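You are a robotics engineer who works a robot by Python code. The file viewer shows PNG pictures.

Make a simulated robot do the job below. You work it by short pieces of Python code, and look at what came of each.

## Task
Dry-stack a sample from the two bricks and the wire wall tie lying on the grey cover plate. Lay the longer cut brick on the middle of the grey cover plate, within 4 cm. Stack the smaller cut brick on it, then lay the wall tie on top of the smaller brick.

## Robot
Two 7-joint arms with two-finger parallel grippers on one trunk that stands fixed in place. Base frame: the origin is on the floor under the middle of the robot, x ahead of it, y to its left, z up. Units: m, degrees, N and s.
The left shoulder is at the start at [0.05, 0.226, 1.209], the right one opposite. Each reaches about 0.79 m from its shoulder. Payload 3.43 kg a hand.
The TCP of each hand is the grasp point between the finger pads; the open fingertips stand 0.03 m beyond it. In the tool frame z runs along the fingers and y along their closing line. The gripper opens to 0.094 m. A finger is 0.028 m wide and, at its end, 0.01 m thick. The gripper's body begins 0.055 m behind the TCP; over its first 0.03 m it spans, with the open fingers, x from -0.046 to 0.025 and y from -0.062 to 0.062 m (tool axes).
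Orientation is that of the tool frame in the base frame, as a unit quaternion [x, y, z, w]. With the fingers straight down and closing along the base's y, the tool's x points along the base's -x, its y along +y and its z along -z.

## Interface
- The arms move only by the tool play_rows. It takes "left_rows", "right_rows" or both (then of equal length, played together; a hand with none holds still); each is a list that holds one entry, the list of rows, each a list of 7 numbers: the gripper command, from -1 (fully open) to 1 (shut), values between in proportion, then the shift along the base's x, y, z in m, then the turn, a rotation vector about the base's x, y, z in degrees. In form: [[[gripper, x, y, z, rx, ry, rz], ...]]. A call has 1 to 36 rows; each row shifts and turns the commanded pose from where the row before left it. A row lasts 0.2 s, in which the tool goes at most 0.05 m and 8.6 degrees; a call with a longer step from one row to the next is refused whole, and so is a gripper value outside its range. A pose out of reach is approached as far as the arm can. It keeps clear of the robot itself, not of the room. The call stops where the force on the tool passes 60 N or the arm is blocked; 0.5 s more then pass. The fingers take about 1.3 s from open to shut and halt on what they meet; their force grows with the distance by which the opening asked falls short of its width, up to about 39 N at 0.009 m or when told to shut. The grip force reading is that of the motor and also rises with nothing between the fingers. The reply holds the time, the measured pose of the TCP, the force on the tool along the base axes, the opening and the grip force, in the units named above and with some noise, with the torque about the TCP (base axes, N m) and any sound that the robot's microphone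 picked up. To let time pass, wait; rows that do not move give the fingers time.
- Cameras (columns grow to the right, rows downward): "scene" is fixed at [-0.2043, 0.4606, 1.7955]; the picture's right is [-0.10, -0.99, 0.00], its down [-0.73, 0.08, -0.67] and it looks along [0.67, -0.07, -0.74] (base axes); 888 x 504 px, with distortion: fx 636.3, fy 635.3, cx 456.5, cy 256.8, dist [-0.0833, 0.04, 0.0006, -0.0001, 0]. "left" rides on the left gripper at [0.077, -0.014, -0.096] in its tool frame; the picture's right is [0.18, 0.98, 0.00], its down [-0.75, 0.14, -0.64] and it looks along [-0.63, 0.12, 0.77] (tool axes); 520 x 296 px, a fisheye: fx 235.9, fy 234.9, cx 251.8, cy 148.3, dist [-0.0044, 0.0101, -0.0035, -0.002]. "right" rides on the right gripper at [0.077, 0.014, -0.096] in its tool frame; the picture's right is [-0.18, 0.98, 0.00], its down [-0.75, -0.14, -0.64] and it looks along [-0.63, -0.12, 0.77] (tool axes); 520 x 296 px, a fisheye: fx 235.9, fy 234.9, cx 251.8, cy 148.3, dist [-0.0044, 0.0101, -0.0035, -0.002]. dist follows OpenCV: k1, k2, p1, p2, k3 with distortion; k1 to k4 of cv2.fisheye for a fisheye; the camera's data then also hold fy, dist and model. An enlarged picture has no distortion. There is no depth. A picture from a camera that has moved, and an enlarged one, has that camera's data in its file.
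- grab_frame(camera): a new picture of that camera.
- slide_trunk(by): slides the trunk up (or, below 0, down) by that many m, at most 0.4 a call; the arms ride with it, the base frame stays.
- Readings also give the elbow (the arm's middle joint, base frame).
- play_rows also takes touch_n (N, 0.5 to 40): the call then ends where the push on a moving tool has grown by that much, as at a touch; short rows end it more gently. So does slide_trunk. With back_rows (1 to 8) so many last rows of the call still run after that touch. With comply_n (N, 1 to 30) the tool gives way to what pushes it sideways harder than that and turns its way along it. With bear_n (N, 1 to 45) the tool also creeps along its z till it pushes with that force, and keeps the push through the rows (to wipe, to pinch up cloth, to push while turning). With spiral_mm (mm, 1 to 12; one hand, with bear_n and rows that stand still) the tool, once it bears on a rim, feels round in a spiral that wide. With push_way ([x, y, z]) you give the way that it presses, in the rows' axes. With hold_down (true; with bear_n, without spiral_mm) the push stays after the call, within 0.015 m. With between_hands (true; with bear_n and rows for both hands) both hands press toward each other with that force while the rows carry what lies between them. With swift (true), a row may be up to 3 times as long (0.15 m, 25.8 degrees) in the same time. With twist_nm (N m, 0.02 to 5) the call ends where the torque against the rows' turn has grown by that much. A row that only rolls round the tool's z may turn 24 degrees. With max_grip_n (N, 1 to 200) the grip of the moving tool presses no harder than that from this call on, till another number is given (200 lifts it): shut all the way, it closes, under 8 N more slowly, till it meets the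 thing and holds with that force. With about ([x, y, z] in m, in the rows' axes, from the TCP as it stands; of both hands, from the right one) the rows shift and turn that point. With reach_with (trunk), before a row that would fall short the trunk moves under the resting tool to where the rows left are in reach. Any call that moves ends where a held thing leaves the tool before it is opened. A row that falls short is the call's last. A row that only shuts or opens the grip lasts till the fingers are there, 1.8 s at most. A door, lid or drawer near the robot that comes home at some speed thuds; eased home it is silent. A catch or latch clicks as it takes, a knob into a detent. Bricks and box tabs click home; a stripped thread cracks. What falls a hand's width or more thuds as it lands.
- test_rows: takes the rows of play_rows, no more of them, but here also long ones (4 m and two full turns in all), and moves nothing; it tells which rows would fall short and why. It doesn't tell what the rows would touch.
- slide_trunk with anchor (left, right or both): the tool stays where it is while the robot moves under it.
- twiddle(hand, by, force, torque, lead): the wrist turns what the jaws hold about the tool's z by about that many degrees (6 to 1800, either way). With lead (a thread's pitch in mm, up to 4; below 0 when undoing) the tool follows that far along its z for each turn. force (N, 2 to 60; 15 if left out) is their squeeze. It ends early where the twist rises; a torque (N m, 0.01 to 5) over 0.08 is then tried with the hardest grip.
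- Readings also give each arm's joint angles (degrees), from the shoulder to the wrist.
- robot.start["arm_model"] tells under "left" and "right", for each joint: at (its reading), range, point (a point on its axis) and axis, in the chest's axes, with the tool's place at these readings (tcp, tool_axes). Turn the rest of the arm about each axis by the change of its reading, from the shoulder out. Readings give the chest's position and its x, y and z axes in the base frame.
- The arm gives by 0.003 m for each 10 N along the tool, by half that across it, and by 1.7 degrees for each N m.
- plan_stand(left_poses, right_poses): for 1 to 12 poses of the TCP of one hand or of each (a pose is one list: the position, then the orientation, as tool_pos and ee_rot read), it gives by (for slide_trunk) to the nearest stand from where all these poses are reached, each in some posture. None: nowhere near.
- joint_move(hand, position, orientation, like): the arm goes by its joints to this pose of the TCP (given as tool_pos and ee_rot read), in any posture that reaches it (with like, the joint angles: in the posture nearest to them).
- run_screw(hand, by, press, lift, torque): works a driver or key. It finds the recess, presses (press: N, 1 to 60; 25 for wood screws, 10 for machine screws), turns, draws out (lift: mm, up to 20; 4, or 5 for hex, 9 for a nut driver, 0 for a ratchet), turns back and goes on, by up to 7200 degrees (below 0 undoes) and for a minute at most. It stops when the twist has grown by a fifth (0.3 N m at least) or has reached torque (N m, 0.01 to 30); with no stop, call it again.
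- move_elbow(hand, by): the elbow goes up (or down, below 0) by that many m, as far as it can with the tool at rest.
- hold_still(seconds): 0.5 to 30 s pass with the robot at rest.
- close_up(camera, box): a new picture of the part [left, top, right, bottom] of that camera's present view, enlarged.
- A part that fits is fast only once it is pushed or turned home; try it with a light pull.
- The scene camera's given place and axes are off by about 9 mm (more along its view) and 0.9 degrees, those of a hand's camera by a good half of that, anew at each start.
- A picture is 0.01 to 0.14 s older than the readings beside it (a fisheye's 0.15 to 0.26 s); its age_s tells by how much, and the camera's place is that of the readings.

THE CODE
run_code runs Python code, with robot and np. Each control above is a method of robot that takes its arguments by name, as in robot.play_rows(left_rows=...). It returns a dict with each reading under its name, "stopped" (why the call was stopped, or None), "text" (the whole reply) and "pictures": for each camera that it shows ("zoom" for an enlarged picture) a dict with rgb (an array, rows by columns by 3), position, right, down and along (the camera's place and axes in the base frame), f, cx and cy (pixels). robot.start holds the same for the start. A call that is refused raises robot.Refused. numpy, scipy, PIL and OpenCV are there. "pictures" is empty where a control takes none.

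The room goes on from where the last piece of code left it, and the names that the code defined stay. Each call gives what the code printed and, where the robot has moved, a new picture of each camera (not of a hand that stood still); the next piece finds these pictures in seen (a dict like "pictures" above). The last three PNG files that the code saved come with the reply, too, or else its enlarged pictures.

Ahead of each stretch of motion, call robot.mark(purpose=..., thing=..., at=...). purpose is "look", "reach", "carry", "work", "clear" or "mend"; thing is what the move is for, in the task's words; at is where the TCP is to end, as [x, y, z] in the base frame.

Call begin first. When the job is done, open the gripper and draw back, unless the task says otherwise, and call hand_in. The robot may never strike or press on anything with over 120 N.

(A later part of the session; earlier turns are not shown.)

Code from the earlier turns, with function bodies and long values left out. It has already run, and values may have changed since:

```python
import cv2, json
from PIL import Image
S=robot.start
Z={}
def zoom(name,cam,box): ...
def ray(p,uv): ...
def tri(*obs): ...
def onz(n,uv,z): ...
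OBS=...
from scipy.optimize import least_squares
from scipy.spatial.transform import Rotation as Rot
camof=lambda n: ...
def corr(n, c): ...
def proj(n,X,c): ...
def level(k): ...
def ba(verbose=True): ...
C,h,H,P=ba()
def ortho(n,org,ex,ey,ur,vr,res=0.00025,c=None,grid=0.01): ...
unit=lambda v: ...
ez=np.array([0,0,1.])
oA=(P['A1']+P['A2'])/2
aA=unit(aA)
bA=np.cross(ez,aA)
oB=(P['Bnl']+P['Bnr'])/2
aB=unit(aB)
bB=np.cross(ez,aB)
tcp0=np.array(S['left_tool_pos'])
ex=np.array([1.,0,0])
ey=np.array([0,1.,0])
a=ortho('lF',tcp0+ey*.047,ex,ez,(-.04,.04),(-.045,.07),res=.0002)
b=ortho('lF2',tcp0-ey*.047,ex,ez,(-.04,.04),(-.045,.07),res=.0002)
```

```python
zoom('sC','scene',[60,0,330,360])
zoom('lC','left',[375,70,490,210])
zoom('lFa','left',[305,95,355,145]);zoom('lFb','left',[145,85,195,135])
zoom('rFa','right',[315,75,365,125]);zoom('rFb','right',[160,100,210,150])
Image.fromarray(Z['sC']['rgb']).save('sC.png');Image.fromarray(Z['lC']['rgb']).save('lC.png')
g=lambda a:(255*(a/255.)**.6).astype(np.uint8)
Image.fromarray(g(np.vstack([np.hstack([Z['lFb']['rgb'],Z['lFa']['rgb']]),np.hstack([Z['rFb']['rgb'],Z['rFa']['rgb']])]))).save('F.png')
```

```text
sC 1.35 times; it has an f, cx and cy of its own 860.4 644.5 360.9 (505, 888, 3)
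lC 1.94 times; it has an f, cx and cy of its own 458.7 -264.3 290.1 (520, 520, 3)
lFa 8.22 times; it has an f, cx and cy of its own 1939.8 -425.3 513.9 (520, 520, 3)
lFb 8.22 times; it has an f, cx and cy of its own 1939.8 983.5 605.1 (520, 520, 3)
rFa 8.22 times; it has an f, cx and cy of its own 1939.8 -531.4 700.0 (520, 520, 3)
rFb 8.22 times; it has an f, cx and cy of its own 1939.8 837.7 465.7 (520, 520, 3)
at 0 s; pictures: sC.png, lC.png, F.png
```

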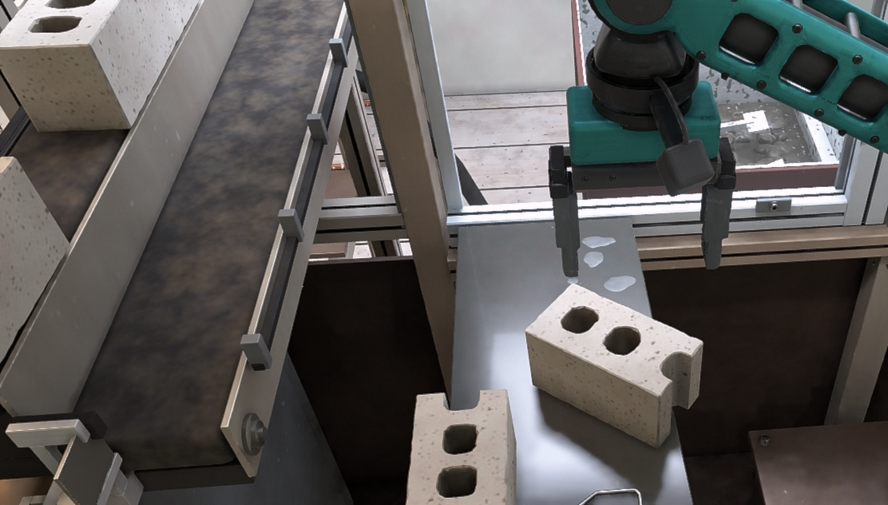

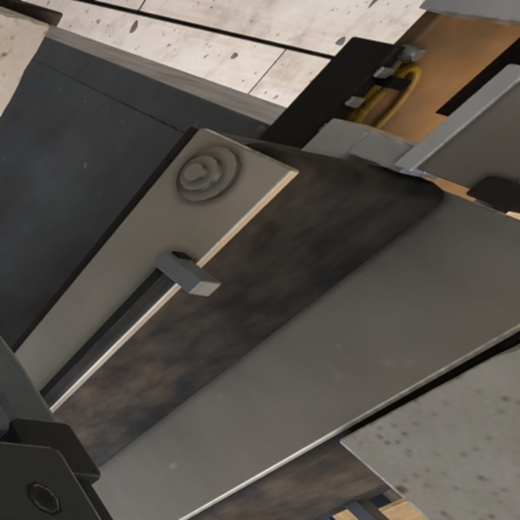

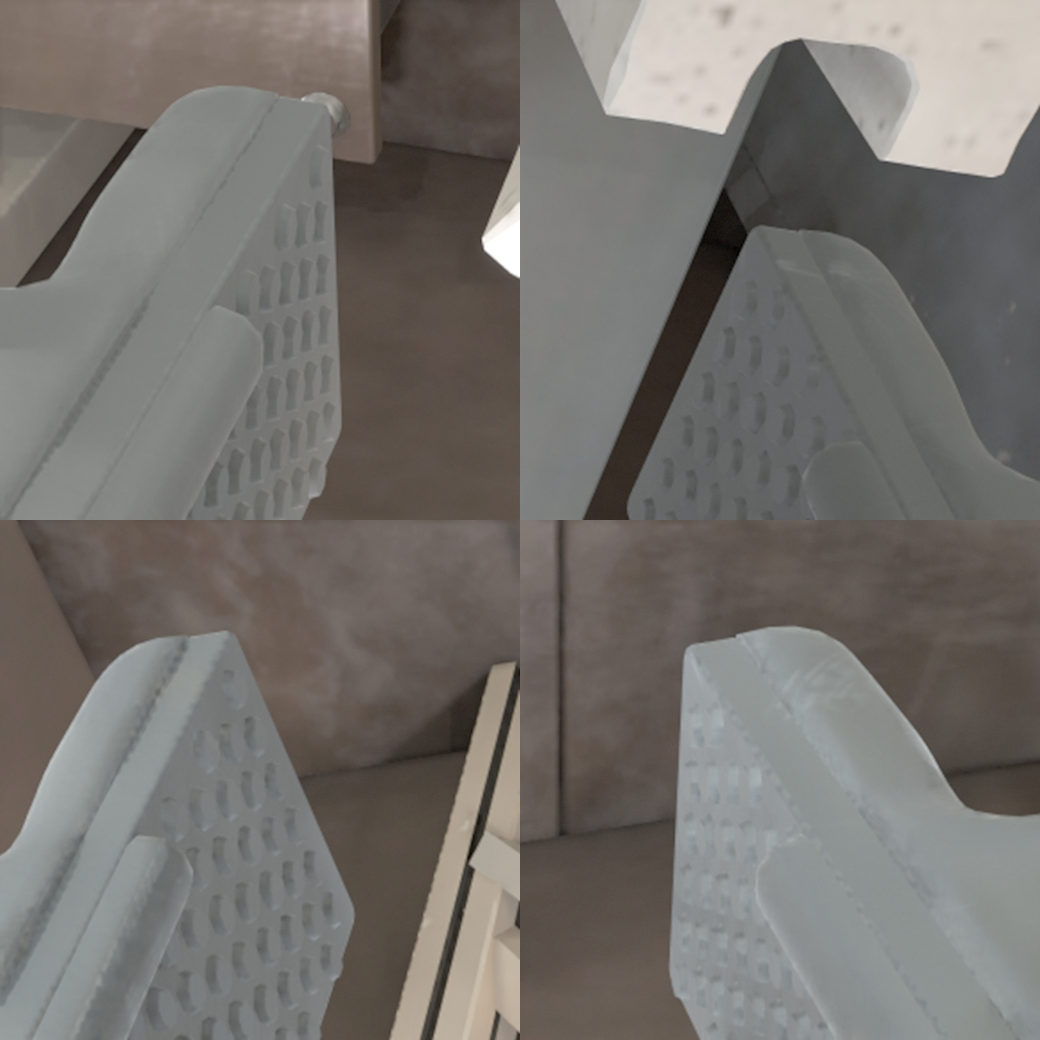

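```python
FT=[('lFb',(329,102),'left',1,-1),('lFb',(343,430),'left',-1,-1),('lFa',(233,224),'left',1,1),('lFa',(105,507),'left',-1,1),
('rFb',(230,109),'right',1,-1),('rFb',(357,396),'right',-1,-1),('rFa',(166,125),'right',1,1),('rFa',(149,455),'right',-1,1),
('sF',(237,460),'left',1,1),('sF',(648,436),'left',1,-1),('sF',(633,380),'left',-1,-1)]
FT=[(n,uv,np.array(S[hd+'_tool_pos']),Rot.from_quat(S[hd+'_ee_rot']).as_matrix(),0.094,sx,sy) for n,uv,hd,sx,sy in FT]
SHOT={}  # picture name -> shot id, for reading noise
HPRIOR=[]
def ba(verbose=True):
    keys=list(OBS);shots=sorted(set(SHOT.values()));ns=len(shots);n0=23+6*ns
    x0=np.r_[np.zeros(18),1.017,0.092,0,0,0,np.zeros(6*ns),np.concatenate([P[k] if k in P else tri(*OBS[k])[0] for k in keys])]
    def un(x):
        return {n:(x[6*i:6*i+3],x[6*i+3:6*i+6]) for i,n in enumerate('slr')},x[18],x[19],x[20:23],x[23:n0].reshape(-1,6),x[n0:].reshape(-1,3)
    def cs(n,c,sh):
        if n in SHOT:
            e=sh[shots.index(SHOT[n])];return {n[0]:(c[n[0]][0]+e[:3],c[n[0]][1]+e[3:])}
        return c
    names=set(n for k in keys for n,_ in OBS[k])|set(f[0] for f in FT)
    def res(x):
        c,h,H,f,sh,X=un(x);r=[]
        cam={n:corr(n,cs(n,c,sh)) for n in names}
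        def pj(n,Xk):
            o,R=cam[n];q=(Xk-o)@R;p=Z[n];return p['f']*q[:2]/q[2]+[p['cx'],p['cy']],np.linalg.norm(q)
        for n,s in zip('slr',(1,.55,.55)):
            r+=list(c[n][0]/(np.array([.004,.004,.007])*s));r+=list(c[n][1]/(np.radians(.52)*s))
        r+=list(f/.0006);r+=list((sh[:,:3]/.0004).ravel());r+=list((sh[:,3:]/np.radians(.06)).ravel())
        for v,s in HPRIOR:r.append((h-v)/s)
        for n,uv,t,R,w,sx,sy in FT:
            q,d=pj(n,t+R@[sx*(.014+f[0]),sy*(w/2+f[1]),.03+f[2]]);r+=list((q-uv)/np.hypot(1,(.0006 if n[0]=='s' else .0003)*Z[n]['f']/d))
        for k,Xk in zip(keys,X):
            for n,uv in OBS[k]:
                q,d=pj(n,Xk);r+=list((q-uv)/np.hypot(1.0,0.0006*Z[n]['f']/d))
            l=level(k)
            if l is not None:r.append((Xk[2]-[h,h+.0022,h+H][l])/.0007)
        return np.array(r)
    s=least_squares(res,x0,loss='soft_l1',x_scale='jac')
    c,h,H,f,sh,X=un(s.x)
    sd=np.sqrt(np.diag(np.linalg.inv(s.jac.T@s.jac)))
    print('cost',s.cost,len(s.fun)-len(x0),'h',h,sd[18],'H',H,'f',f,'shots',sh)
    for n in c:print(n,c[n][0],np.degrees(c[n][1]))
    if verbose:
        for i,k in enumerate(keys):print(k,X[i],sd[n0+3*i:n0+3+3*i],[np.round(proj(n,X[i],cs(n,c,sh))-uv,1).tolist() for n,uv in OBS[k]])
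        print([np.round(proj(n,t+R@[sx*(.014+f[0]),sy*(w/2+f[1]),.03+f[2]],c)-uv,1).tolist() for n,uv,t,R,w,sx,sy in FT])
    return c,h,H,dict(zip(keys,X))
C,h,H,P=ba()
def frames():
    global oA,aA,bA,oB,aB,bB
    oA=(P['A1']+P['A2'])/2;aA=(P['A3']+P['A4'])/2-oA;aA[2]=0;LA=np.linalg.norm(aA);aA=unit(aA);bA=np.cross(ez,aA)
    oB=(P['Bnl']+P['Bnr'])/2;aB=(P['Bfl']+P['Bfr'])/2-oB;aB[2]=0;LB=np.linalg.norm(aB);aB=unit(aB);bB=np.cross(ez,aB)
    print(oA,np.degrees(np.arctan2(aA[1],aA[0])),LA,oB,np.degrees(np.arctan2(aB[1],aB[0])),LB)
    print('plate centre',np.mean([P[k] for k in ['Pnr','Pnl','Pfr','Pfl']],0))
frames()
print('conveyor',tri(('sC',(221,426)),('lC',(298,171))),tri(('sC',(254,478)),('lC',(201,128))),tri(('sC',(262,434)),('lC',(193,171))))
def Q(yaw): return (Rot.from_euler('z',yaw,degrees=True)*Rot.from_quat([0,1,0,0])).as_quat().tolist()
gA=oA+aA*.0695
poses=[[*gA[:2],1.11]+Q(-38),[.5,.495,1.11]+Q(-90),[.33,.59,1.12]+Q(-90),[.33,.59,1.24]+Q(-90),[.52,.495,1.24]+Q(-90),[.313,.44,1.048]+Q(-90),[.224,.44,1.048]+Q(-90),[.545,.495,1.3]+Q(-90)]
print(robot.plan_stand(left_poses=poses)['text'])
```

```text
cost 36.876540538747676 108 h 1.0197310968398687 0.0020471096139080304 H 0.09105802236821238 f [-0.0002  0.0006 -0.    ] shots []
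s [0.0007 0.0009 0.0113] [-0.087  -0.0411 -0.6367]
l [-0.0001 -0.0039 -0.0009] [ 0.2454 -0.0174  0.2649]
r [-0.0039  0.0015 -0.002 ] [-0.0719 -0.0816 -0.2793]
A1 [0.5416 0.4669 1.1108] [0.002  0.0013 0.0017] [[-0.7, -0.5], [-0.8, -0.2], [0.1, -0.3]]
A2 [0.4688 0.5219 1.1111] [0.0018 0.0015 0.0017] [[-1.2, 1.3], [-0.8, -0.2], [-0.1, 0.4]]
A3 [0.3637 0.3856 1.1107] [0.0013 0.0009 0.0016] [[0.6, 0.1], [0.3, 0.4], [0.1, -0.1]]
A4 [0.4354 0.33   1.1105] [0.0015 0.0009 0.0016] [[0.2, 1.0], [-0.6, 0.3], [0.7, 0.8]]
A2b [0.4692 0.5218 1.0199] [0.0023 0.0017 0.0022] [[-0.3, 2.7], [-0.6, 1.4]]
A3b [0.365  0.3855 1.0196] [0.0015 0.0011 0.0021] [[0.2, 0.4], [-0.4, 0.3], [0.4, 0.1]]
Bnl [0.2355 0.631  1.1106] [0.0012 0.0017 0.0017] [[0.8, -0.2], [0.7, 0.2]]
Bnr [0.235  0.5398 1.1109] [0.0012 0.0012 0.0017] [[-0.0, 0.4], [-0.1, 0.2]]
Bfr [0.3871 0.5417 1.1109] [0.0017 0.0017 0.0017] [[-2.2, -0.5], [-1.9, -0.9]]
Bfl [0.3869 0.6322 1.1109] [0.0016 0.0018 0.0017] [[-0.1, 0.7], [-0.2, 0.4]]
Bnrb [0.2353 0.5408 1.0198] [0.0014 0.0015 0.0021] [[-0.8, -0.0], [-0.7, -0.2]]
Pnr [0.2302 0.3529 1.0194] [0.0013 0.001  0.0022] [[1.4, 2.0], [-0.9, 1.7], [5.8, -0.1]]
Pnl [0.2204 0.6114 1.0195] [0.0014 0.0019 0.0021] [[1.5, -0.5], [1.4, 0.1]]
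Pfr [0.7711 0.3814 1.0197] [0.0038 0.0017 0.0022] [[0.4, -0.6], [0.5, -0.4]]
Pfl [0.771  0.6224 1.0197] [0.0039 0.0026 0.0022] [[-0.4, -0.6], [-0.4, -0.6], [0.1, -0.1]]
T0 [0.2785 0.498  1.0224] [0.0014 0.0013 0.0022] [[-0.4, -0.1], [0.7, 0.0], [-1.1, -0.4]]
T1 [0.3107 0.4561 1.0228] [0.0014 0.0013 0.0021] [[0.5, 2.4], [1.7, 0.2], [-0.5, 0.4]]
T2 [0.3097 0.4132 1.022 ] [0.0014 0.0011 0.0021] [[-2.1, -0.4], [-0.5, -2.6], [-0.1, 0.8]]
T3 [0.2234 0.4127 1.0212] [0.0013 0.0011 0.0021] [[0.1, -2.5], [-0.3, -0.5], [0.5, -0.0]]
T4 [0.2216 0.456  1.0219] [0.0013 0.0012 0.0021] [[-1.4, -1.7], [-0.5, 0.2], [-0.5, -2.6]]
T5 [0.2545 0.4979 1.0216] [0.0013 0.0014 0.0022] [[1.9, -1.1], [0.8, 0.1], [0.2, -0.2]]
A4b [0.4362 0.3303 1.0199] [0.002  0.0011 0.0021] [[-0.6, -1.0], [-0.6, -1.3]]
A5b [0.4163 0.3449 1.02  ] [0.0017 0.0011 0.0021] [[-0.8, 0.4], [-0.5, 0.6], [0.1, -0.6]]
Bfrb [0.3868 0.5414 1.0201] [0.0018 0.0018 0.0022] [[0.5, 1.0], [-0.6, -1.1]]
S1 [0.635  0.4067 1.0197] [0.0029 0.0015 0.0022] [[0.2, 0.3], [0.1, 0.3]]
S2 [0.6865 0.4381 1.0197] [0.0033 0.0017 0.0022] [[0.9, 0.6], [0.7, 0.8]]
S3 [0.723  0.4299 1.0197] [0.0035 0.0017 0.0022] [[0.2, -0.5], [0.2, -0.4]]
S4 [0.6454 0.4678 1.0193] [0.0029 0.0017 0.0021] [[1.2, 0.2], [0.2, -0.1], [0.7, 0.7]]
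S5 [0.76   0.4919 1.0197] [0.0038 0.002  0.0022] [[-0.3, -0.2], [-0.2, -0.3]]
[[1.3, 0.2], [-1.3, -0.1], [1.6, -0.3], [-0.7, -1.3], [1.3, -0.5], [-1.5, -2.3], [-0.4, 0.9], [0.2, 2.6], [1.6, 0.9], [0.5, 0.7], [-1.0, -20.1]]
[0.5052 0.4944 1.1109] -127.72628061182742 0.1727768385832453 [0.2352 0.5854 1.1107] 0.6064502741601363 0.15179921070540772
plate centre [0.4982 0.492  1.0196]
conveyor (array([0.2781, 0.7687, 1.219 ]), [np.float64(0.0028582162570508864), np.float64(0.0028582162570510066)]) (array([0.2786, 0.7669, 1.1432]), [np.float64(0.0016693617234178294), np.float64(0.0016693617234178931)]) (array([0.3016, 0.7533, 1.1757]), [np.float64(0.0026483245686354634), np.float64(0.0026483245686354405)])
by: None
at 0 s; pictures: scene
```

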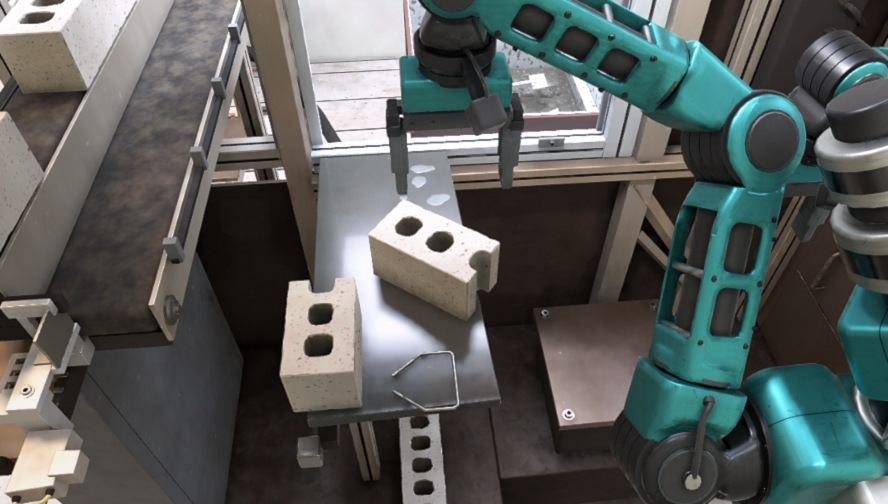

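```python
FT.pop()  # the hidden far corner in the scene picture was a misread
def row_to(p,yaw,p0,yaw0,g=0): return [g,*(np.array(p)-p0).tolist(),0,0,yaw-yaw0]
for p,yaw in [([*gA[:2],1.11],-38),([.498,.492,1.11],-90),([.515,.492,1.17],-90),([.33,.586,1.12],-90),([.33,.586,1.24],-90),([.515,.492,1.215],-90),([.515,.492,1.25],-90),([.5,.492,1.25],-90),([.485,.492,1.26],-90),([.31,.435,1.05],-90),([.222,.435,1.05],-90),([.545,.48,1.26],-90),([.455,.48,1.28],-90)]:
    r=robot.test_rows(left_rows=[[row_to(p,yaw,tcp0,0)]])
    print(p,yaw,r['text'])
print(r.keys())
```

```text
[np.float64(0.4627049924445958), np.float64(0.4394628427713768), 1.11] -38 left hand would fall short: row 1 (row 1: the arm would meet the other arm; short by 0.218 m and 26.0 degrees; another posture of the arm reaches the last pose; with reach_with the robot looks for a place from which the rows are in reach)
[0.498, 0.492, 1.11] -90 every row is in reach
[0.515, 0.492, 1.17] -90 every row is in reach
[0.33, 0.586, 1.12] -90 every row is in reach
[0.33, 0.586, 1.24] -90 every row is in reach
[0.515, 0.492, 1.215] -90 every row is in reach
[0.515, 0.492, 1.25] -90 every row is in reach
[0.5, 0.492, 1.25] -90 every row is in reach
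[0.485, 0.492, 1.26] -90 every row is in reach
[0.31, 0.435, 1.05] -90 left hand would fall short: row 1 (row 1: the arm would meet the other arm; short by 0.293 m and 78.0 degrees; another posture of the arm reaches the last pose; with reach_with the robot looks for a place from which the rows are in reach)
[0.222, 0.435, 1.05] -90 left hand would fall short: row 1 (row 1: the arm would meet the robot's body; short by 0.284 m and 73.0 degrees; another posture of the arm reaches the last pose; with reach_with the robot looks for a place from which the rows are in reach)
[0.545, 0.48, 1.26] -90 left hand would fall short: row 1 (row 1: the arm is stretched; short by 0.012 m and 3.0 degrees; no clear posture reaches the last pose from here; it does with the tool turned by [21.0, -21.0, 0.0] degrees about the base axes; with reach_with the robot looks for a place from which the rows are in reach)
[0.455, 0.48, 1.28] -90 every row is in reach
dict_keys(['stopped', 'text', 'every row is in reach', 'pictures'])
at 0 s; pictures: scene
```

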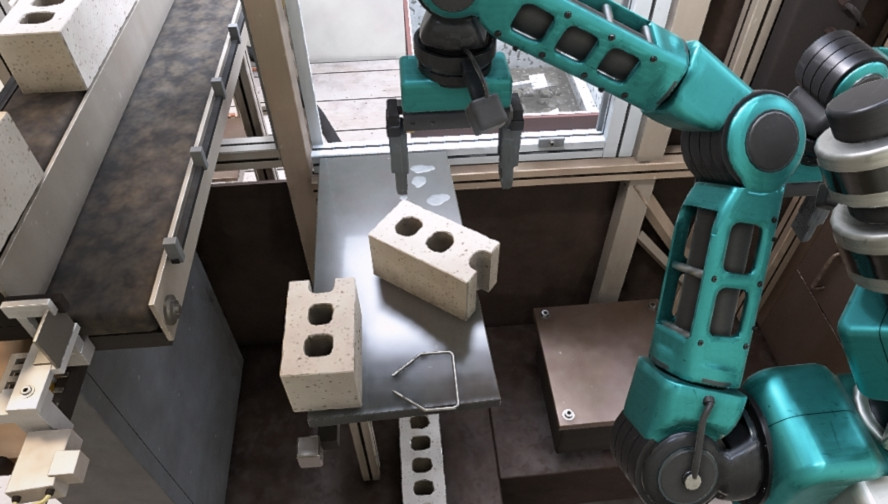

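```python
M=S['arm_model']['left'];ch=np.array(S['chest position'])
def fk(q):
    R=np.eye(3);t=np.zeros(3);pts=[]
    for i in range(7):
        p=np.array(M['point'][i]);pts.append(R@p+t+ch)
        Ri=Rot.from_rotvec(unit(M['axis'][i])*np.radians(q[i]-M['at'][i])).as_matrix()
        t=t+R@(p-Ri@p);R=R@Ri
    return R@np.array(M['tcp'])+t+ch,R@np.array(M['tool_axes']).T,pts
def ik(p,yaw,sw,q0):
    Rt=Rot.from_quat(Q(yaw))
    def r(q):
        t,R,pts=fk(q);s,e,w=pts[1],pts[3],pts[5];n=unit(w-s);u=unit(ez-n*n[2]);v=np.cross(u,n)
        a=np.degrees(np.arctan2((e-s)@v,(e-s)@u))
        return np.r_[(t-p)*1000,np.degrees((Rot.from_matrix(R)*Rt.inv()).as_rotvec()),(a-sw)*.2]
    lo,hi=np.array(M['range']).T
    s=least_squares(r,np.clip(q0,lo+.1,hi-.1),bounds=(lo,hi));return s.x,s.cost
for p,yaw in [([*gA[:2],1.17],-38),([*gA[:2],1.11],-38),([.33,.586,1.12],-90),([.515,.492,1.25],-90),([.31,.435,1.05],-90),([.222,.435,1.05],-90)]:
    print(p,yaw);q=np.array(M['at'])
    for sw in (-60,-40,-20,0,20,40,60):
        q,c=ik(np.array(p),yaw,sw,q);print('  ',sw,np.round(q),round(c,2),fk(q)[2][3])
def test(way,p0,y0):
    rows=[]
    for p,y in way: rows.append(row_to(p,y,np.array(p0),y0));p0,y0=p,y
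    return robot.test_rows(left_rows=[rows])['text']
way=[([*gA[:2],1.18],-38),([*gA[:2],1.11],-38),([*gA[:2],1.13],-38),([.515,.492,1.13],-90),([.515,.492,1.11],-90),([.515,.492,1.17],-90),([.33,.586,1.17],-90),([.33,.586,1.12],-90),([.33,.586,1.23],-90),([.515,.492,1.23],-90),([.515,.492,1.21],-90),([.515,.492,1.25],-90),([.36,.46,1.25],-90),([.222,.435,1.12],-90),([.222,.435,1.05],-90),([.25,.435,1.2],-90),([.455,.475,1.26],-90)]
print(test(way,tcp0,0))
print(test([([.44,.45,1.3],-30)]+way,tcp0,0))
```

```text
[np.float64(0.4627049924445958), np.float64(0.4394628427713768), 1.17] -38
   -60 [123. -10. 109.  78.  56.  86.  81.] 0.0 [0.3063 0.1898 1.3684]
   -40 [134.  -5. 126.  78.  39.  77.  90.] 0.0 [0.2759 0.2176 1.4122]
   -20 [143.   4. 142.  78.  20.  70. 101.] 0.0 [0.2437 0.2596 1.4408]
   0 [146.   8. 147.  78.  14.  69. 105.] 3.5 [0.2328 0.2765 1.4465]
   20 [146.   8. 147.  79.  14.  69. 105.] 21.96 [0.2321 0.2774 1.4468]
   40 [146.   8. 147.  79.  14.  69. 105.] 56.25 [0.2314 0.2782 1.4472]
   60 [146.   8. 147.  79.  14.  69. 105.] 106.39 [0.2307 0.2791 1.4475]
[np.float64(0.4627049924445958), np.float64(0.4394628427713768), 1.11] -38
   -60 [118. -11. 112.  83.  60.  79.  78.] 0.0 [0.3188 0.1863 1.3454]
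   -40 [130.  -4. 129.  83.  43.  69.  87.] 0.0 [0.2916 0.2183 1.3932]
   -20 [139.   5. 144.  83.  22.  61.  99.] 0.0 [0.2609 0.2645 1.4245]
   0 [140.   8. 147.  83.  18.  60. 102.] 4.82 [0.2535 0.2767 1.429 ]
   20 [141.   8. 147.  83.  18.  60. 102.] 25.12 [0.2529 0.2776 1.4293]
   40 [141.   8. 147.  83.  18.  60. 102.] 61.26 [0.2523 0.2786 1.4297]
   60 [141.   8. 147.  84.  19.  60. 102.] 113.24 [0.2516 0.2795 1.4301]
[0.33, 0.586, 1.12] -90
   -60 [120.   9.  99.  85.  59.  80.   1.] 0.0 [0.3092 0.2951 1.3521]
   -40 [133.  13. 112.  85.  42.  69.  10.] 0.0 [0.2695 0.3122 1.4007]
   -20 [145.  19. 123.  85.  22.  62.  22.] 0.0 [0.2207 0.3413 1.4325]
   0 [156.  27. 134.  85.   0.  59.  38.] 0.0 [0.1686 0.3787 1.4435]
   20 [167.  37. 143.  85. -22.  62.  53.] 0.0 [0.1196 0.42   1.4325]
   40 [170.  42. 147.  85. -31.  65.  59.] 3.2 [0.1043 0.437  1.4211]
   60 [170.  42. 147.  84. -30.  65.  59.] 20.83 [0.1043 0.4375 1.4206]
[0.515, 0.492, 1.25] -90
   -60 [121.  11. 106.  34.  55. 104.  45.] 0.0 [0.3037 0.304  1.3572]
   -40 [127.  14. 124.  34.  37. 100.  49.] 0.0 [0.2901 0.3135 1.3736]
   -20 [131.  17. 142.  34.  19.  97.  54.] 0.0 [0.276  0.3288 1.3844]
   0 [132.  19. 147.  34.  13.  96.  56.] 3.89 [0.271  0.3337 1.3878]
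   20 [133.  19. 147.  35.  13.  95.  56.] 22.9 [0.2696 0.333  1.3899]
   40 [133.  18. 147.  36.  13.  95.  56.] 57.73 [0.2683 0.3324 1.3918]
   60 [134.  18. 147.  37.  13.  94.  56.] 108.39 [0.267  0.3319 1.3936]
[0.31, 0.435, 1.05] -90
   -60 [119. -16. 111. 120.  70.  67.  -4.] 0.0 [0.3122 0.1611 1.3486]
   -40 [135.  -8. 124. 120.  55.  51.   5.] 0.0 [0.2726 0.2004 1.4143]
   -20 [148.   3. 136. 120.  33.  39.  23.] 0.0 [0.2227 0.256  1.4572]
   0 [159.  16. 144. 120.   0.  34.  51.] 0.0 [0.1685 0.3213 1.4721]
   20 [164.  23. 147. 120. -15.  35.  64.] 2.65 [0.1423 0.3532 1.4691]
   40 [166.  25. 147. 120. -18.  35.  66.] 18.03 [0.1311 0.3648 1.467 ]
   60 [170.  29. 147. 121. -24.  35.  70.] 46.23 [0.1132 0.3826 1.4617]
[0.222, 0.435, 1.05] -90
   -60 [121. -12. 104. 134.  71.  65. -23.] 0.0 [0.311  0.1801 1.3579]
   -40 [138.  -6. 116. 134.  59.  48. -14.] 0.0 [0.2599 0.2116 1.4283]
   -20 [154.   3. 125. 134.  37.  34.   5.] 0.0 [0.1946 0.2584 1.4743]
   0 [168.  14. 131. 134.   0.  28.  39.] 0.0 [0.1231 0.3149 1.4903]
   20 [170.  16. 132. 133.  -7.  28.  46.] 5.83 [0.1129 0.3243 1.4896]
   40 [170.  16. 132. 133.  -8.  29.  47.] 27.3 [0.1129 0.3255 1.4892]
   60 [170.  17. 132. 133.  -9.  29.  48.] 64.57 [0.1129 0.3268 1.4887]
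every row is in reach
every row is in reach
at 0 s; pictures: scene
```

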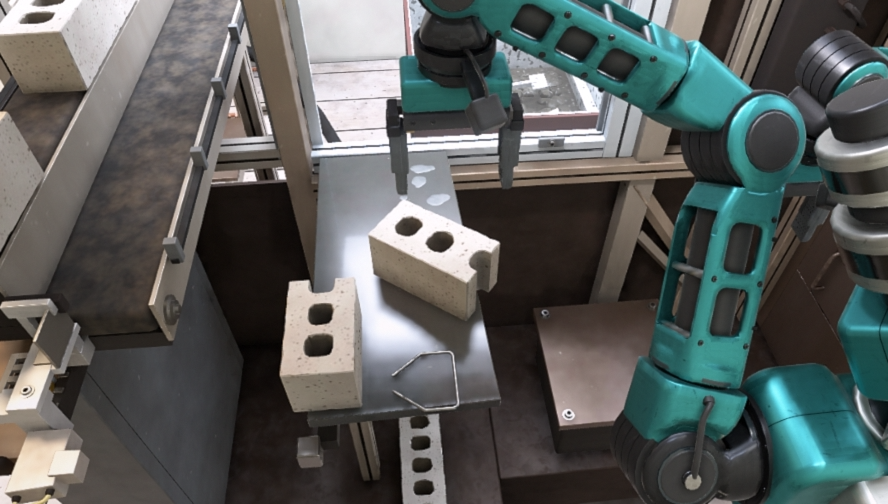

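```python
G=lambda w:float(np.clip(1-2*w/.094,-1,1))
st={'p':tcp0.copy(),'R':Rot.from_quat(S['left_ee_rot'])}
def upd(r):
    st['p']=np.array(r['left_tool_pos']);st['R']=Rot.from_quat(r['left_ee_rot']);st['r']=r
    print('stopped',r['stopped'],'t',r['clock'],'p',st['p'],'rpy',(st['R']*Rot.from_quat([0,1,0,0]).inv()).as_euler('zyx',degrees=True).round(2),'F',r['left_wrist_force'],'T',r['left_wrist_torque'],'w',r['left_grip_width'],r['left_grasp_force'],'elbow',r['left_elbow'],'q',r['left_joint angles'],'chest',r['chest position'],{k:v for k,v in r.items() if 'sound' in k})
def bez(ctrl,s):
    c=[np.array(x,float) for x in ctrl]
    while len(c)>1:c=[a*(1-s)+b*s for a,b in zip(c,c[1:])]
    return c[0]
def path(ctrl,Rt,n,g,turn=(0,1)):
    ctrl=[st['p']]+list(ctrl)
    ss=np.linspace(0,1,400);pts=np.array([bez(ctrl,s) for s in ss]);L=np.r_[0,np.cumsum(np.linalg.norm(np.diff(pts,axis=0),axis=1))]
    t=np.linspace(0,1,n+1);e=t*t*(3-2*t)
    X=np.stack([np.interp(e*L[-1],L,pts[:,k]) for k in range(3)],1)
    rv=np.zeros(3) if Rt is None else np.degrees((Rt*st['R'].inv()).as_rotvec())
    u=np.clip((t-turn[0])/(turn[1]-turn[0]),0,1);u=u*u*(3-2*u)
    gs=g if hasattr(g,'__len__') else [g]*n
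    return [[float(gs[i]),*(X[i+1]-X[i]).tolist(),*(rv*(u[i+1]-u[i])).tolist()] for i in range(n)],X
RQ=lambda y:Rot.from_quat(Q(y))
yawA=np.degrees(np.arctan2(-aA[1],-aA[0]))-90
gA=oA+aA*.069
tgt=np.array([gA[0],gA[1],1.168])
rows,X=path([[gA[0]-.01,gA[1],1.32],tgt],RQ(yawA),12,G(.046),turn=(0,.85))
t=robot.test_rows(left_rows=[rows]);print(t['text'],tgt,yawA)
if 'every row is in reach' in t['text']:
    robot.mark(purpose='reach',thing='longer cut brick',at=[float(gA[0]),float(gA[1]),1.10])
    r=robot.play_rows(left_rows=[rows]);upd(r);print(r['text'])
```

```text
every row is in reach [0.463  0.4399 1.168 ] -37.7262806118274
stopped None t 2.8 p [0.4635 0.4411 1.166 ] rpy [-37.7   -0.15   0.07] F [0.9, -0.1, 0.0] T [0.03, 0.03, -0.02] w 0.0458 0.0 elbow [0.3073, 0.1931, 1.3761] q [124.7, -9.3, 112.0, 78.3, 53.4, 84.1, 82.2] chest [-0.0002, 0.0004, 1.2086] {}
clock: 2.8
left_tool_pos: [0.4635, 0.4411, 1.166]
left_ee_rot: [0.323, 0.946, 0.001, 0.001]
left_wrist_force: [0.9, -0.1, 0.0]
left_wrist_torque: [0.03, 0.03, -0.02]
left_grip_width: 0.0458
left_grasp_force: 0.0
left_joint angles: [124.7, -9.3, 112.0, 78.3, 53.4, 84.1, 82.2]
left_elbow: [0.3073, 0.1931, 1.3761]
right_tool_pos: [0.2791, 0.0514, 1.2907]
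right_ee_rot: [0.0, 1.0, 0.001, 0.0]
right_wrist_force: [0.1, -0.5, -0.3]
right_wrist_torque: [-0.01, -0.03, -0.04]
right_grip_width: 0.0941
right_grasp_force: 0.1
right_joint angles: [122.3, 3.1, -70.0, 90.3, -55.8, 108.2, -81.4]
right_elbow: [0.302, -0.221, 1.376]
left joints allow a turn about the tool's z of: [270.0, -90.0]
trunk travel left (down, up): [-0.236, 0.03]
chest position: [-0.0002, 0.0004, 1.2086]
chest axes: [[1.0, 0.0, 0.0], [0.0, 1.0, 0.0], [0.0, 0.0, 1.0]]
at 3 s; pictures: scene, left
```

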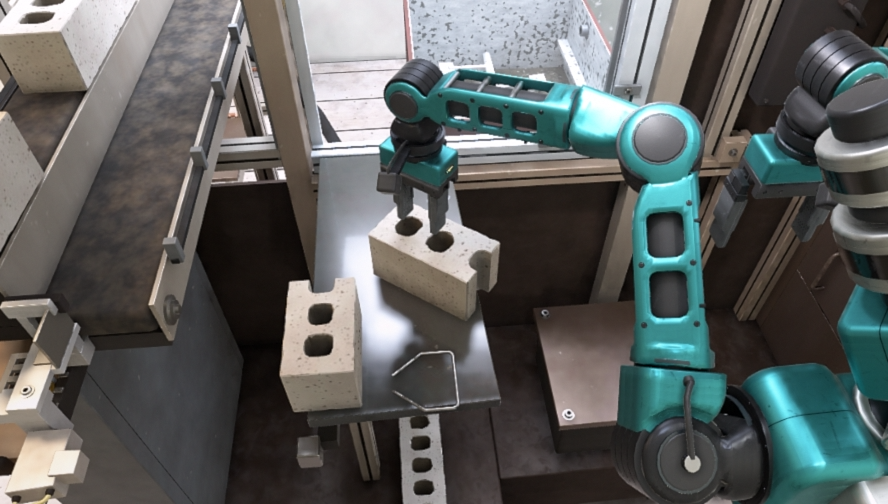

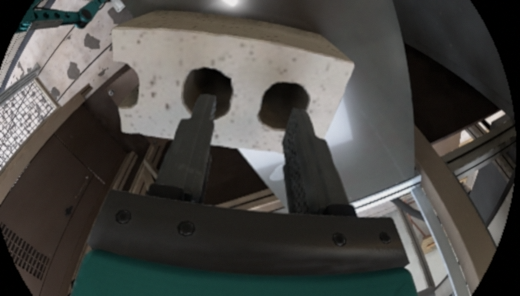

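```python
zoom('lA1','left',[105,5,365,200])
zoom('sA1','scene',[350,170,520,330])
def draw_fingers(im,org,ex_,ey_,ur,vr,res,p,R,w):
    for sy in (1,-1):
        pts=[p+R.apply([sx*.014,sy*(w/2+d),.03]) for sx,d in ((1,0),(-1,0),(-1,.011),(1,.011))]
        q=np.array([[((x-org)@ex_-ur[0])/res,(vr[1]-(x-org)@ey_)/res] for x in pts]).round().astype(np.int32)
        cv2.polylines(im,[q],True,(0,255,0),1)
    return im
im=ortho('lA1',oA,aA,bA,(-.015,.19),(-.055,.055));draw_fingers(im,oA,aA,bA,(-.015,.19),(-.055,.055),.00025,st['p'],st['R'],.0458)
Image.fromarray(np.vstack([im,ortho('sA',oA,aA,bA,(-.015,.19),(-.055,.055))])).save('oA.png')
Image.fromarray(Z['lA1']['rgb']).resize((1040,1040),Image.BICUBIC).save('lA1.png')
Image.fromarray(Z['sA1']['rgb']).save('sA1.png')
```

```text
lA1 1.51 times; it has an f, cx and cy of its own 357.3 303.0 362.2 (520, 520, 3)
sA1 3.14 times; it has an f, cx and cy of its own 1996.3 511.9 273.8 (505, 888, 3)
at 3 s; pictures: oA.png, lA1.png, sA1.png
```

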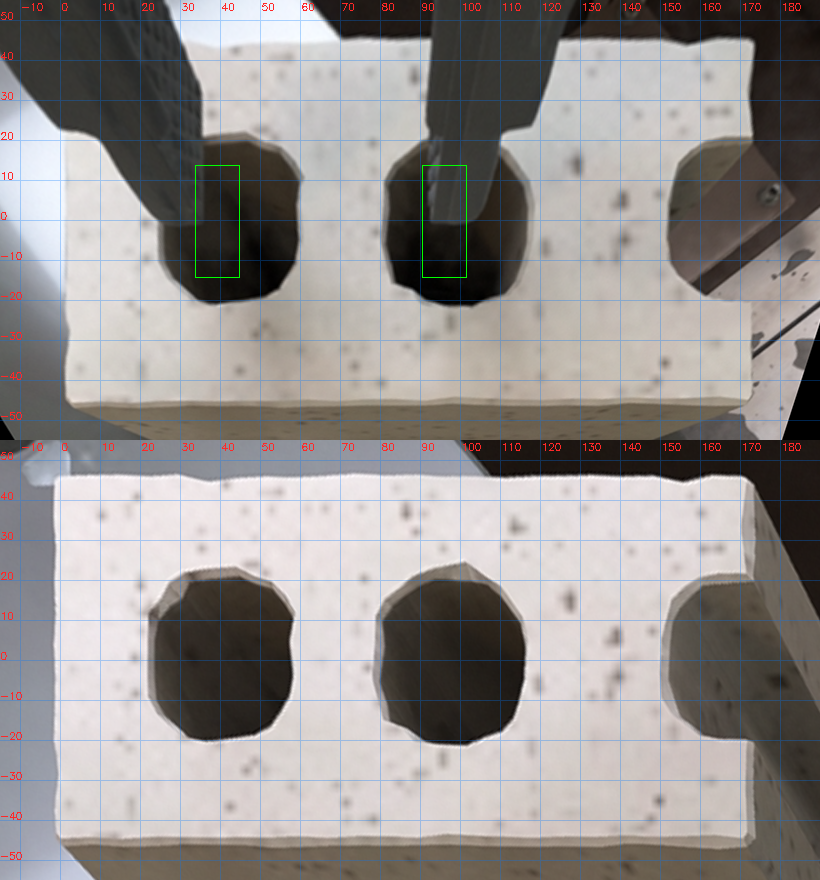

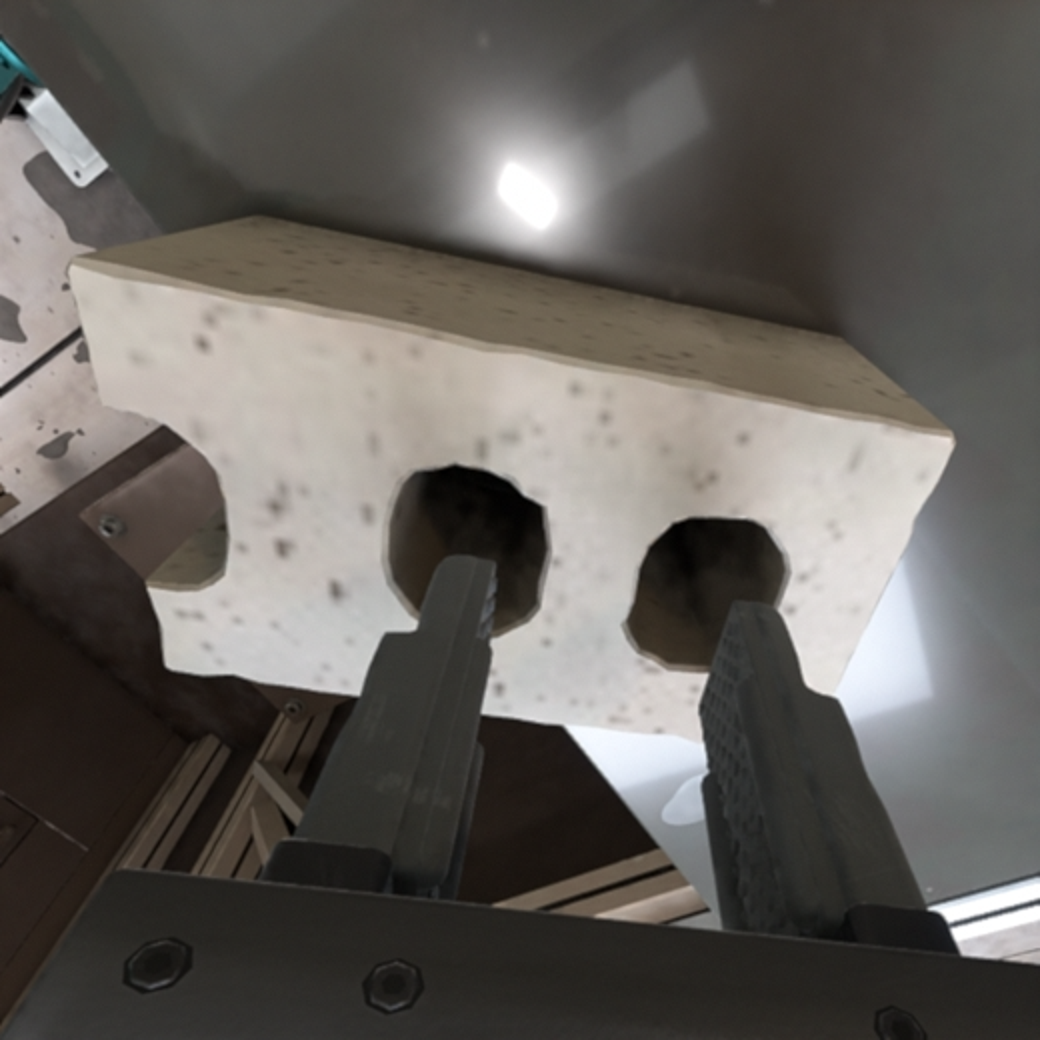

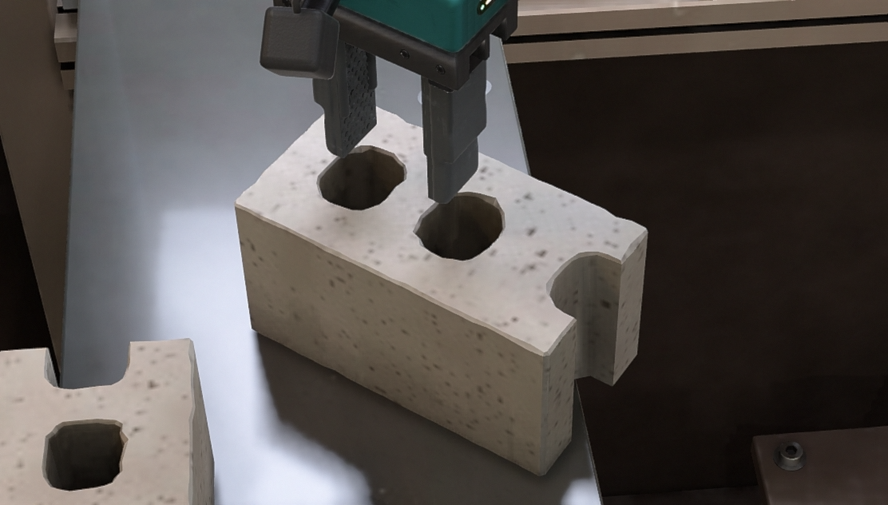

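```python
for k,uv in {'A3':(70,263),'A2':(955,438),'A4':(164,669),'A3b':(257,215),'A2b':(841,337)}.items():
    OBS[k].append(('lA1',((uv[0]-.5)/2,(uv[1]-.5)/2)))
SHOT['lA1']=1
for n in ('lA','lB','lT','lP'):SHOT[n]=0
C,h,H,P=ba(False);frames()
im=ortho('lA1',oA,aA,bA,(-.015,.19),(-.055,.055));draw_fingers(im,oA,aA,bA,(-.015,.19),(-.055,.055),.00025,st['p'],st['R'],.0458)
Image.fromarray(im).save('oA.png')
print(np.linalg.norm(P['A3']-P['A4']),(st['p']-oA)@aA,(st['p']-oA)@bA)
```

```text
cost 32.4552915614901 116 h 1.0198911393725711 0.0014474218781195618 H 0.09083393306399296 f [-0.0002  0.0006 -0.    ] shots [[-0.0001  0.0001  0.0001  0.0001 -0.0002  0.0001]
 [ 0.      0.     -0.0001 -0.0001  0.0001  0.0001]]
s [-0.0002  0.0005  0.0121] [-0.1418  0.0433 -0.6118]
l [ 0.     -0.0036 -0.0009] [ 0.3524 -0.0664  0.2837]
r [-0.0038  0.0017 -0.0019] [ 0.0063 -0.099  -0.299 ]
[0.5045 0.4937 1.1109] -127.70310274144865 0.17215427296286603 [0.2351 0.585  1.1107] 0.5120432924598425 0.15158988070880655
plate centre [0.4972 0.4912 1.0197]
0.09035011368242578 0.06666339728764946 -0.00029241774524015377
at 3 s; pictures: oA.png
```

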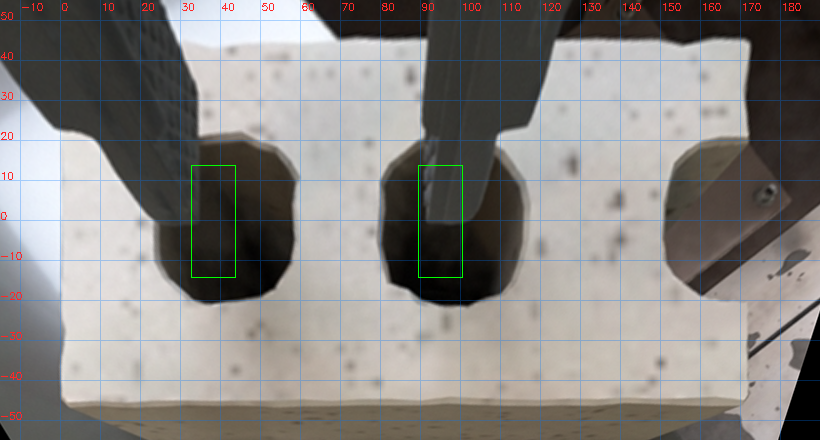

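```python
gA=oA+aA*.069-bA*.0003
tgt=np.array([gA[0],gA[1],1.094])
rows,X=path([[gA[0],gA[1],1.16],[gA[0],gA[1],1.15],tgt],RQ(yawA),8,G(.041))
r=robot.play_rows(left_rows=[rows],touch_n=8);upd(r)
zoom('sA1','scene',[350,170,520,330])
```

```text
stopped stopped in row 5 (left hand): the force on the tool changed by as much as was asked; the commanded pose now lies on the row's line, as far along as the tool got t 4.9 p [0.461  0.4398 1.1431] rpy [-37.7   -0.15   0.07] F [0.2, 0.7, -0.7] T [-0.03, -0.01, -0.01] w 0.0405 0.0 elbow [0.3081, 0.1913, 1.3638] q [122.7, -10.1, 112.8, 81.1, 55.4, 81.2, 80.7] chest [-0.0004, 0.0002, 1.2084] {}
sA1 3.14 times; it has an f, cx and cy of its own 1996.3 511.9 273.8 (505, 888, 3)
at 5 s; pictures: scene, left, 051_zoom.png
```

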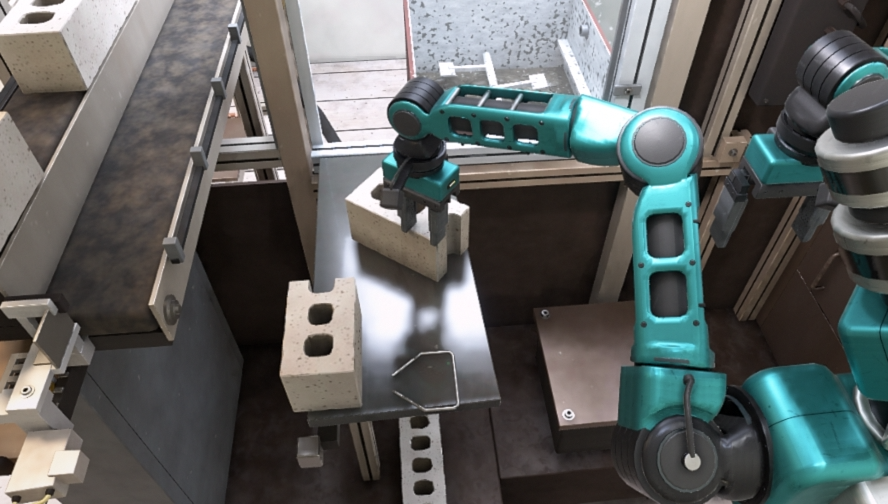

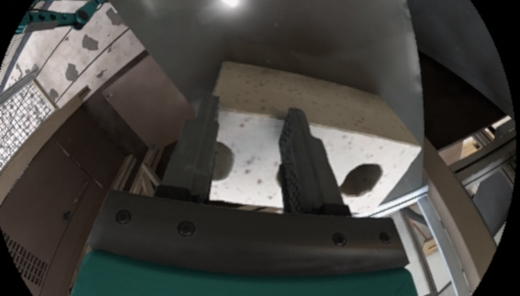

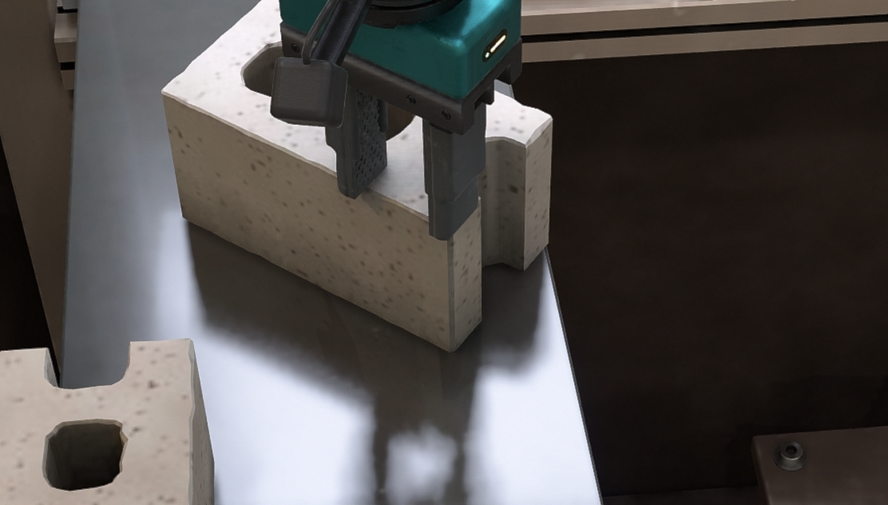

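```python
print(r['text'])
def onzc(n,uv,z):
    o,R=corr(n,C);p=Z[n];d=R@[(uv[0]-p['cx'])/p['f'],(uv[1]-p['cy'])/p['f'],1];return o+d*(z-o[2])/d[2]
for k,uv,z in [('A2',(162,92),h+H),('A4',(552,116),h+H),('A2b',(182,217),h),('A3b',(452,352),h),('A4b',(548,244),h)]:
    x=onzc('sA1',uv,z);print(k,x,x-P[k])
a=Z['sA1']['rgb'].copy()
zoom('sA2','scene',[350,170,520,330])
print(np.abs(a.astype(float)-Z['sA2']['rgb']).mean())
zoom('s1','scene',[250,130,550,450])
zoom('lA2','left',[190,45,435,235])
```

```text
clock: 4.9
left_tool_pos: [0.461, 0.4398, 1.1431]
left_ee_rot: [0.323, 0.946, 0.001, 0.001]
left_wrist_force: [0.2, 0.7, -0.7]
left_wrist_torque: [-0.03, -0.01, -0.01]
left_grip_width: 0.0405
left_grasp_force: 0.0
left_joint angles: [122.7, -10.1, 112.8, 81.1, 55.4, 81.2, 80.7]
left_elbow: [0.3081, 0.1913, 1.3638]
right_tool_pos: [0.2789, 0.051, 1.2908]
right_ee_rot: [0.0, 1.0, 0.001, 0.0]
right_wrist_force: [-0.6, -0.1, -0.2]
right_wrist_torque: [0.01, 0.0, 0.0]
right_grip_width: 0.0941
right_grasp_force: 0.0
right_joint angles: [122.3, 3.1, -70.0, 90.2, -55.7, 108.2, -81.4]
right_elbow: [0.3032, -0.2231, 1.3774]
left joints allow a turn about the tool's z of: [270.0, -100.0]
trunk travel left (down, up): [-0.237, 0.03]
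chest position: [-0.0004, 0.0002, 1.2084]
chest axes: [[1.0, 0.0, 0.0002], [0.0, 1.0, 0.0002], [-0.0002, -0.0002, 1.0]]
stopped in row 5 (left hand): the force on the tool changed by as much as was asked; the commanded pose now lies on the row's line, as far along as the tool got
A2 [0.5498 0.557  1.1107] [ 0.0817  0.0359 -0.0004]
A4 [0.5155 0.3658 1.1107] [0.0808 0.0364 0.0001]
A2b [0.551  0.5575 1.0199] [ 0.0832  0.0366 -0.0003]
A3b [0.4449 0.4219 1.0199] [0.0807 0.0368 0.0001]
A4b [0.5141 0.366  1.0199] [ 0.0787  0.0362 -0.0001]
sA2 3.14 times; it has an f, cx and cy of its own 1996.3 511.9 273.8 (505, 888, 3)
0.8007901465822258
s1 1.55 times; it has an f, cx and cy of its own 988.4 533.5 199.5 (505, 888, 3)
lA2 1.61 times; it has an f, cx and cy of its own 380.6 109.2 281.3 (520, 520, 3)
at 5 s; pictures: 053_zoom.png, 054_zoom.png, 055_zoom.png
```

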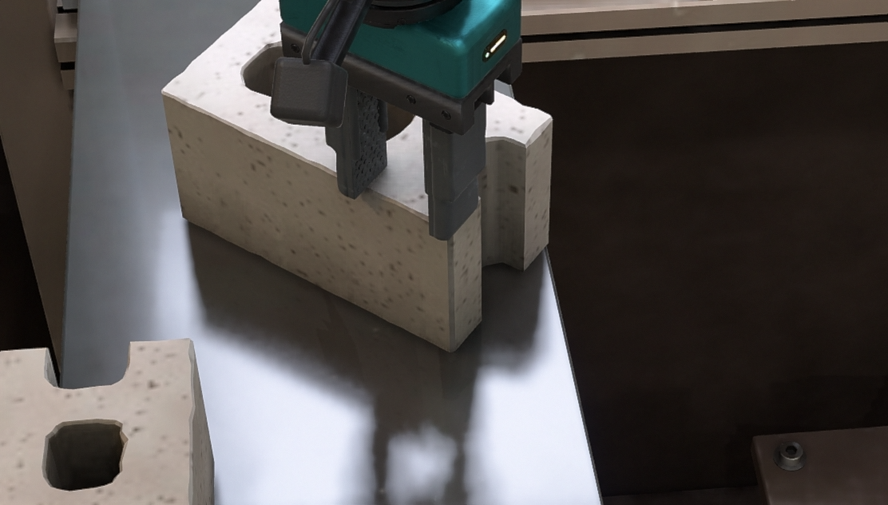

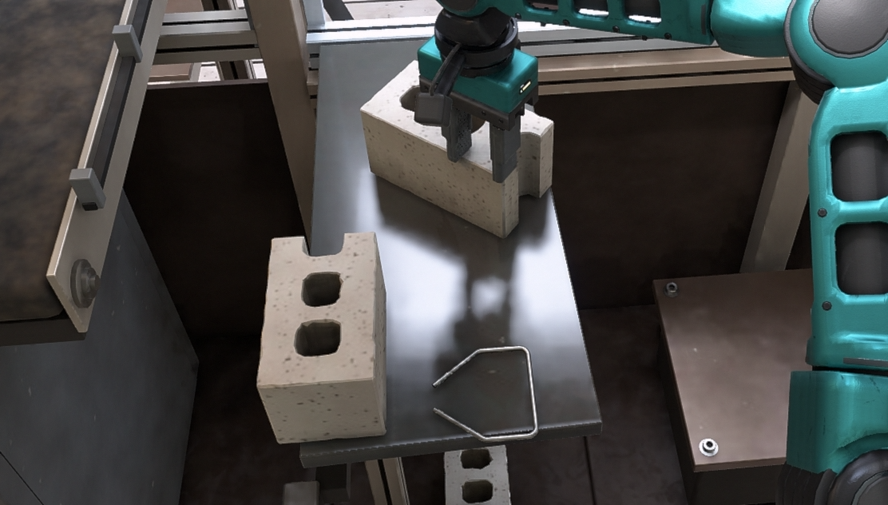

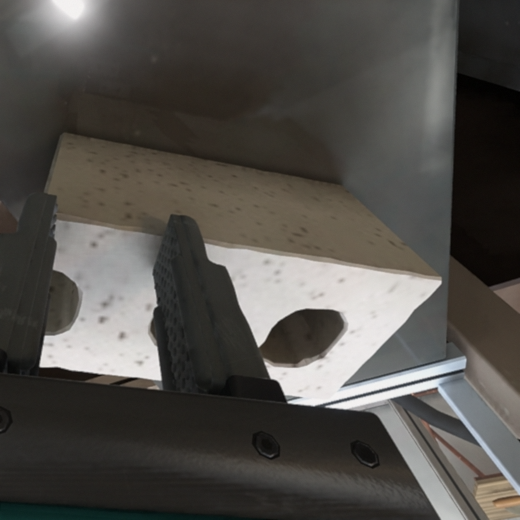

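```python
print(onzc('lA2',(442,280),h+H)-P['A2'],onzc('lA2',(61,133),h)-P['A3b'])
oA2=oA+np.array([.0810,.0363,0])
gA=oA2+aA*.069
tgt=np.array([gA[0],gA[1],1.153])
rows,X=path([st['p']+[.005,.002,.03],tgt+[-.005,-.002,.02],tgt],RQ(yawA),7,G(.041))
t=robot.test_rows(left_rows=[rows+[[G(.041),0,0,-.06,0,0,0]]]);print(t['text'],tgt)
if 'every row is in reach' in t['text']:
    robot.mark(purpose='mend',thing='longer cut brick',at=[float(gA[0]),float(gA[1]),1.094])
    r=robot.play_rows(left_rows=[rows]);upd(r)
    zoom('lA3','left',[95,5,375,200])
    im=ortho('lA3',oA2,aA,bA,(-.015,.19),(-.055,.055));draw_fingers(im,oA2,aA,bA,(-.015,.19),(-.055,.055),.00025,st['p'],st['R'],.0405)
    Image.fromarray(im).save('oA.png')
```

```text
[ 0.0798  0.0354 -0.0004] [0.0774 0.0345 0.0001]
every row is in reach [0.5433 0.4754 1.153 ]
stopped None t 6.8 p [0.5428 0.4744 1.1509] rpy [-37.56   0.18  -0.18] F [-0.2, -0.9, -0.7] T [0.0, 0.02, 0.0] w 0.0405 0.0 elbow [0.3275, 0.2747, 1.3234] q [113.9, 5.7, 112.0, 44.8, 56.3, 91.2, 96.3] chest [-0.0002, 0.0004, 1.2086] {}
lA3 1.37 times; it has an f, cx and cy of its own 323.9 301.6 355.4 (520, 520, 3)
at 7 s; pictures: scene, left, oA.png
```

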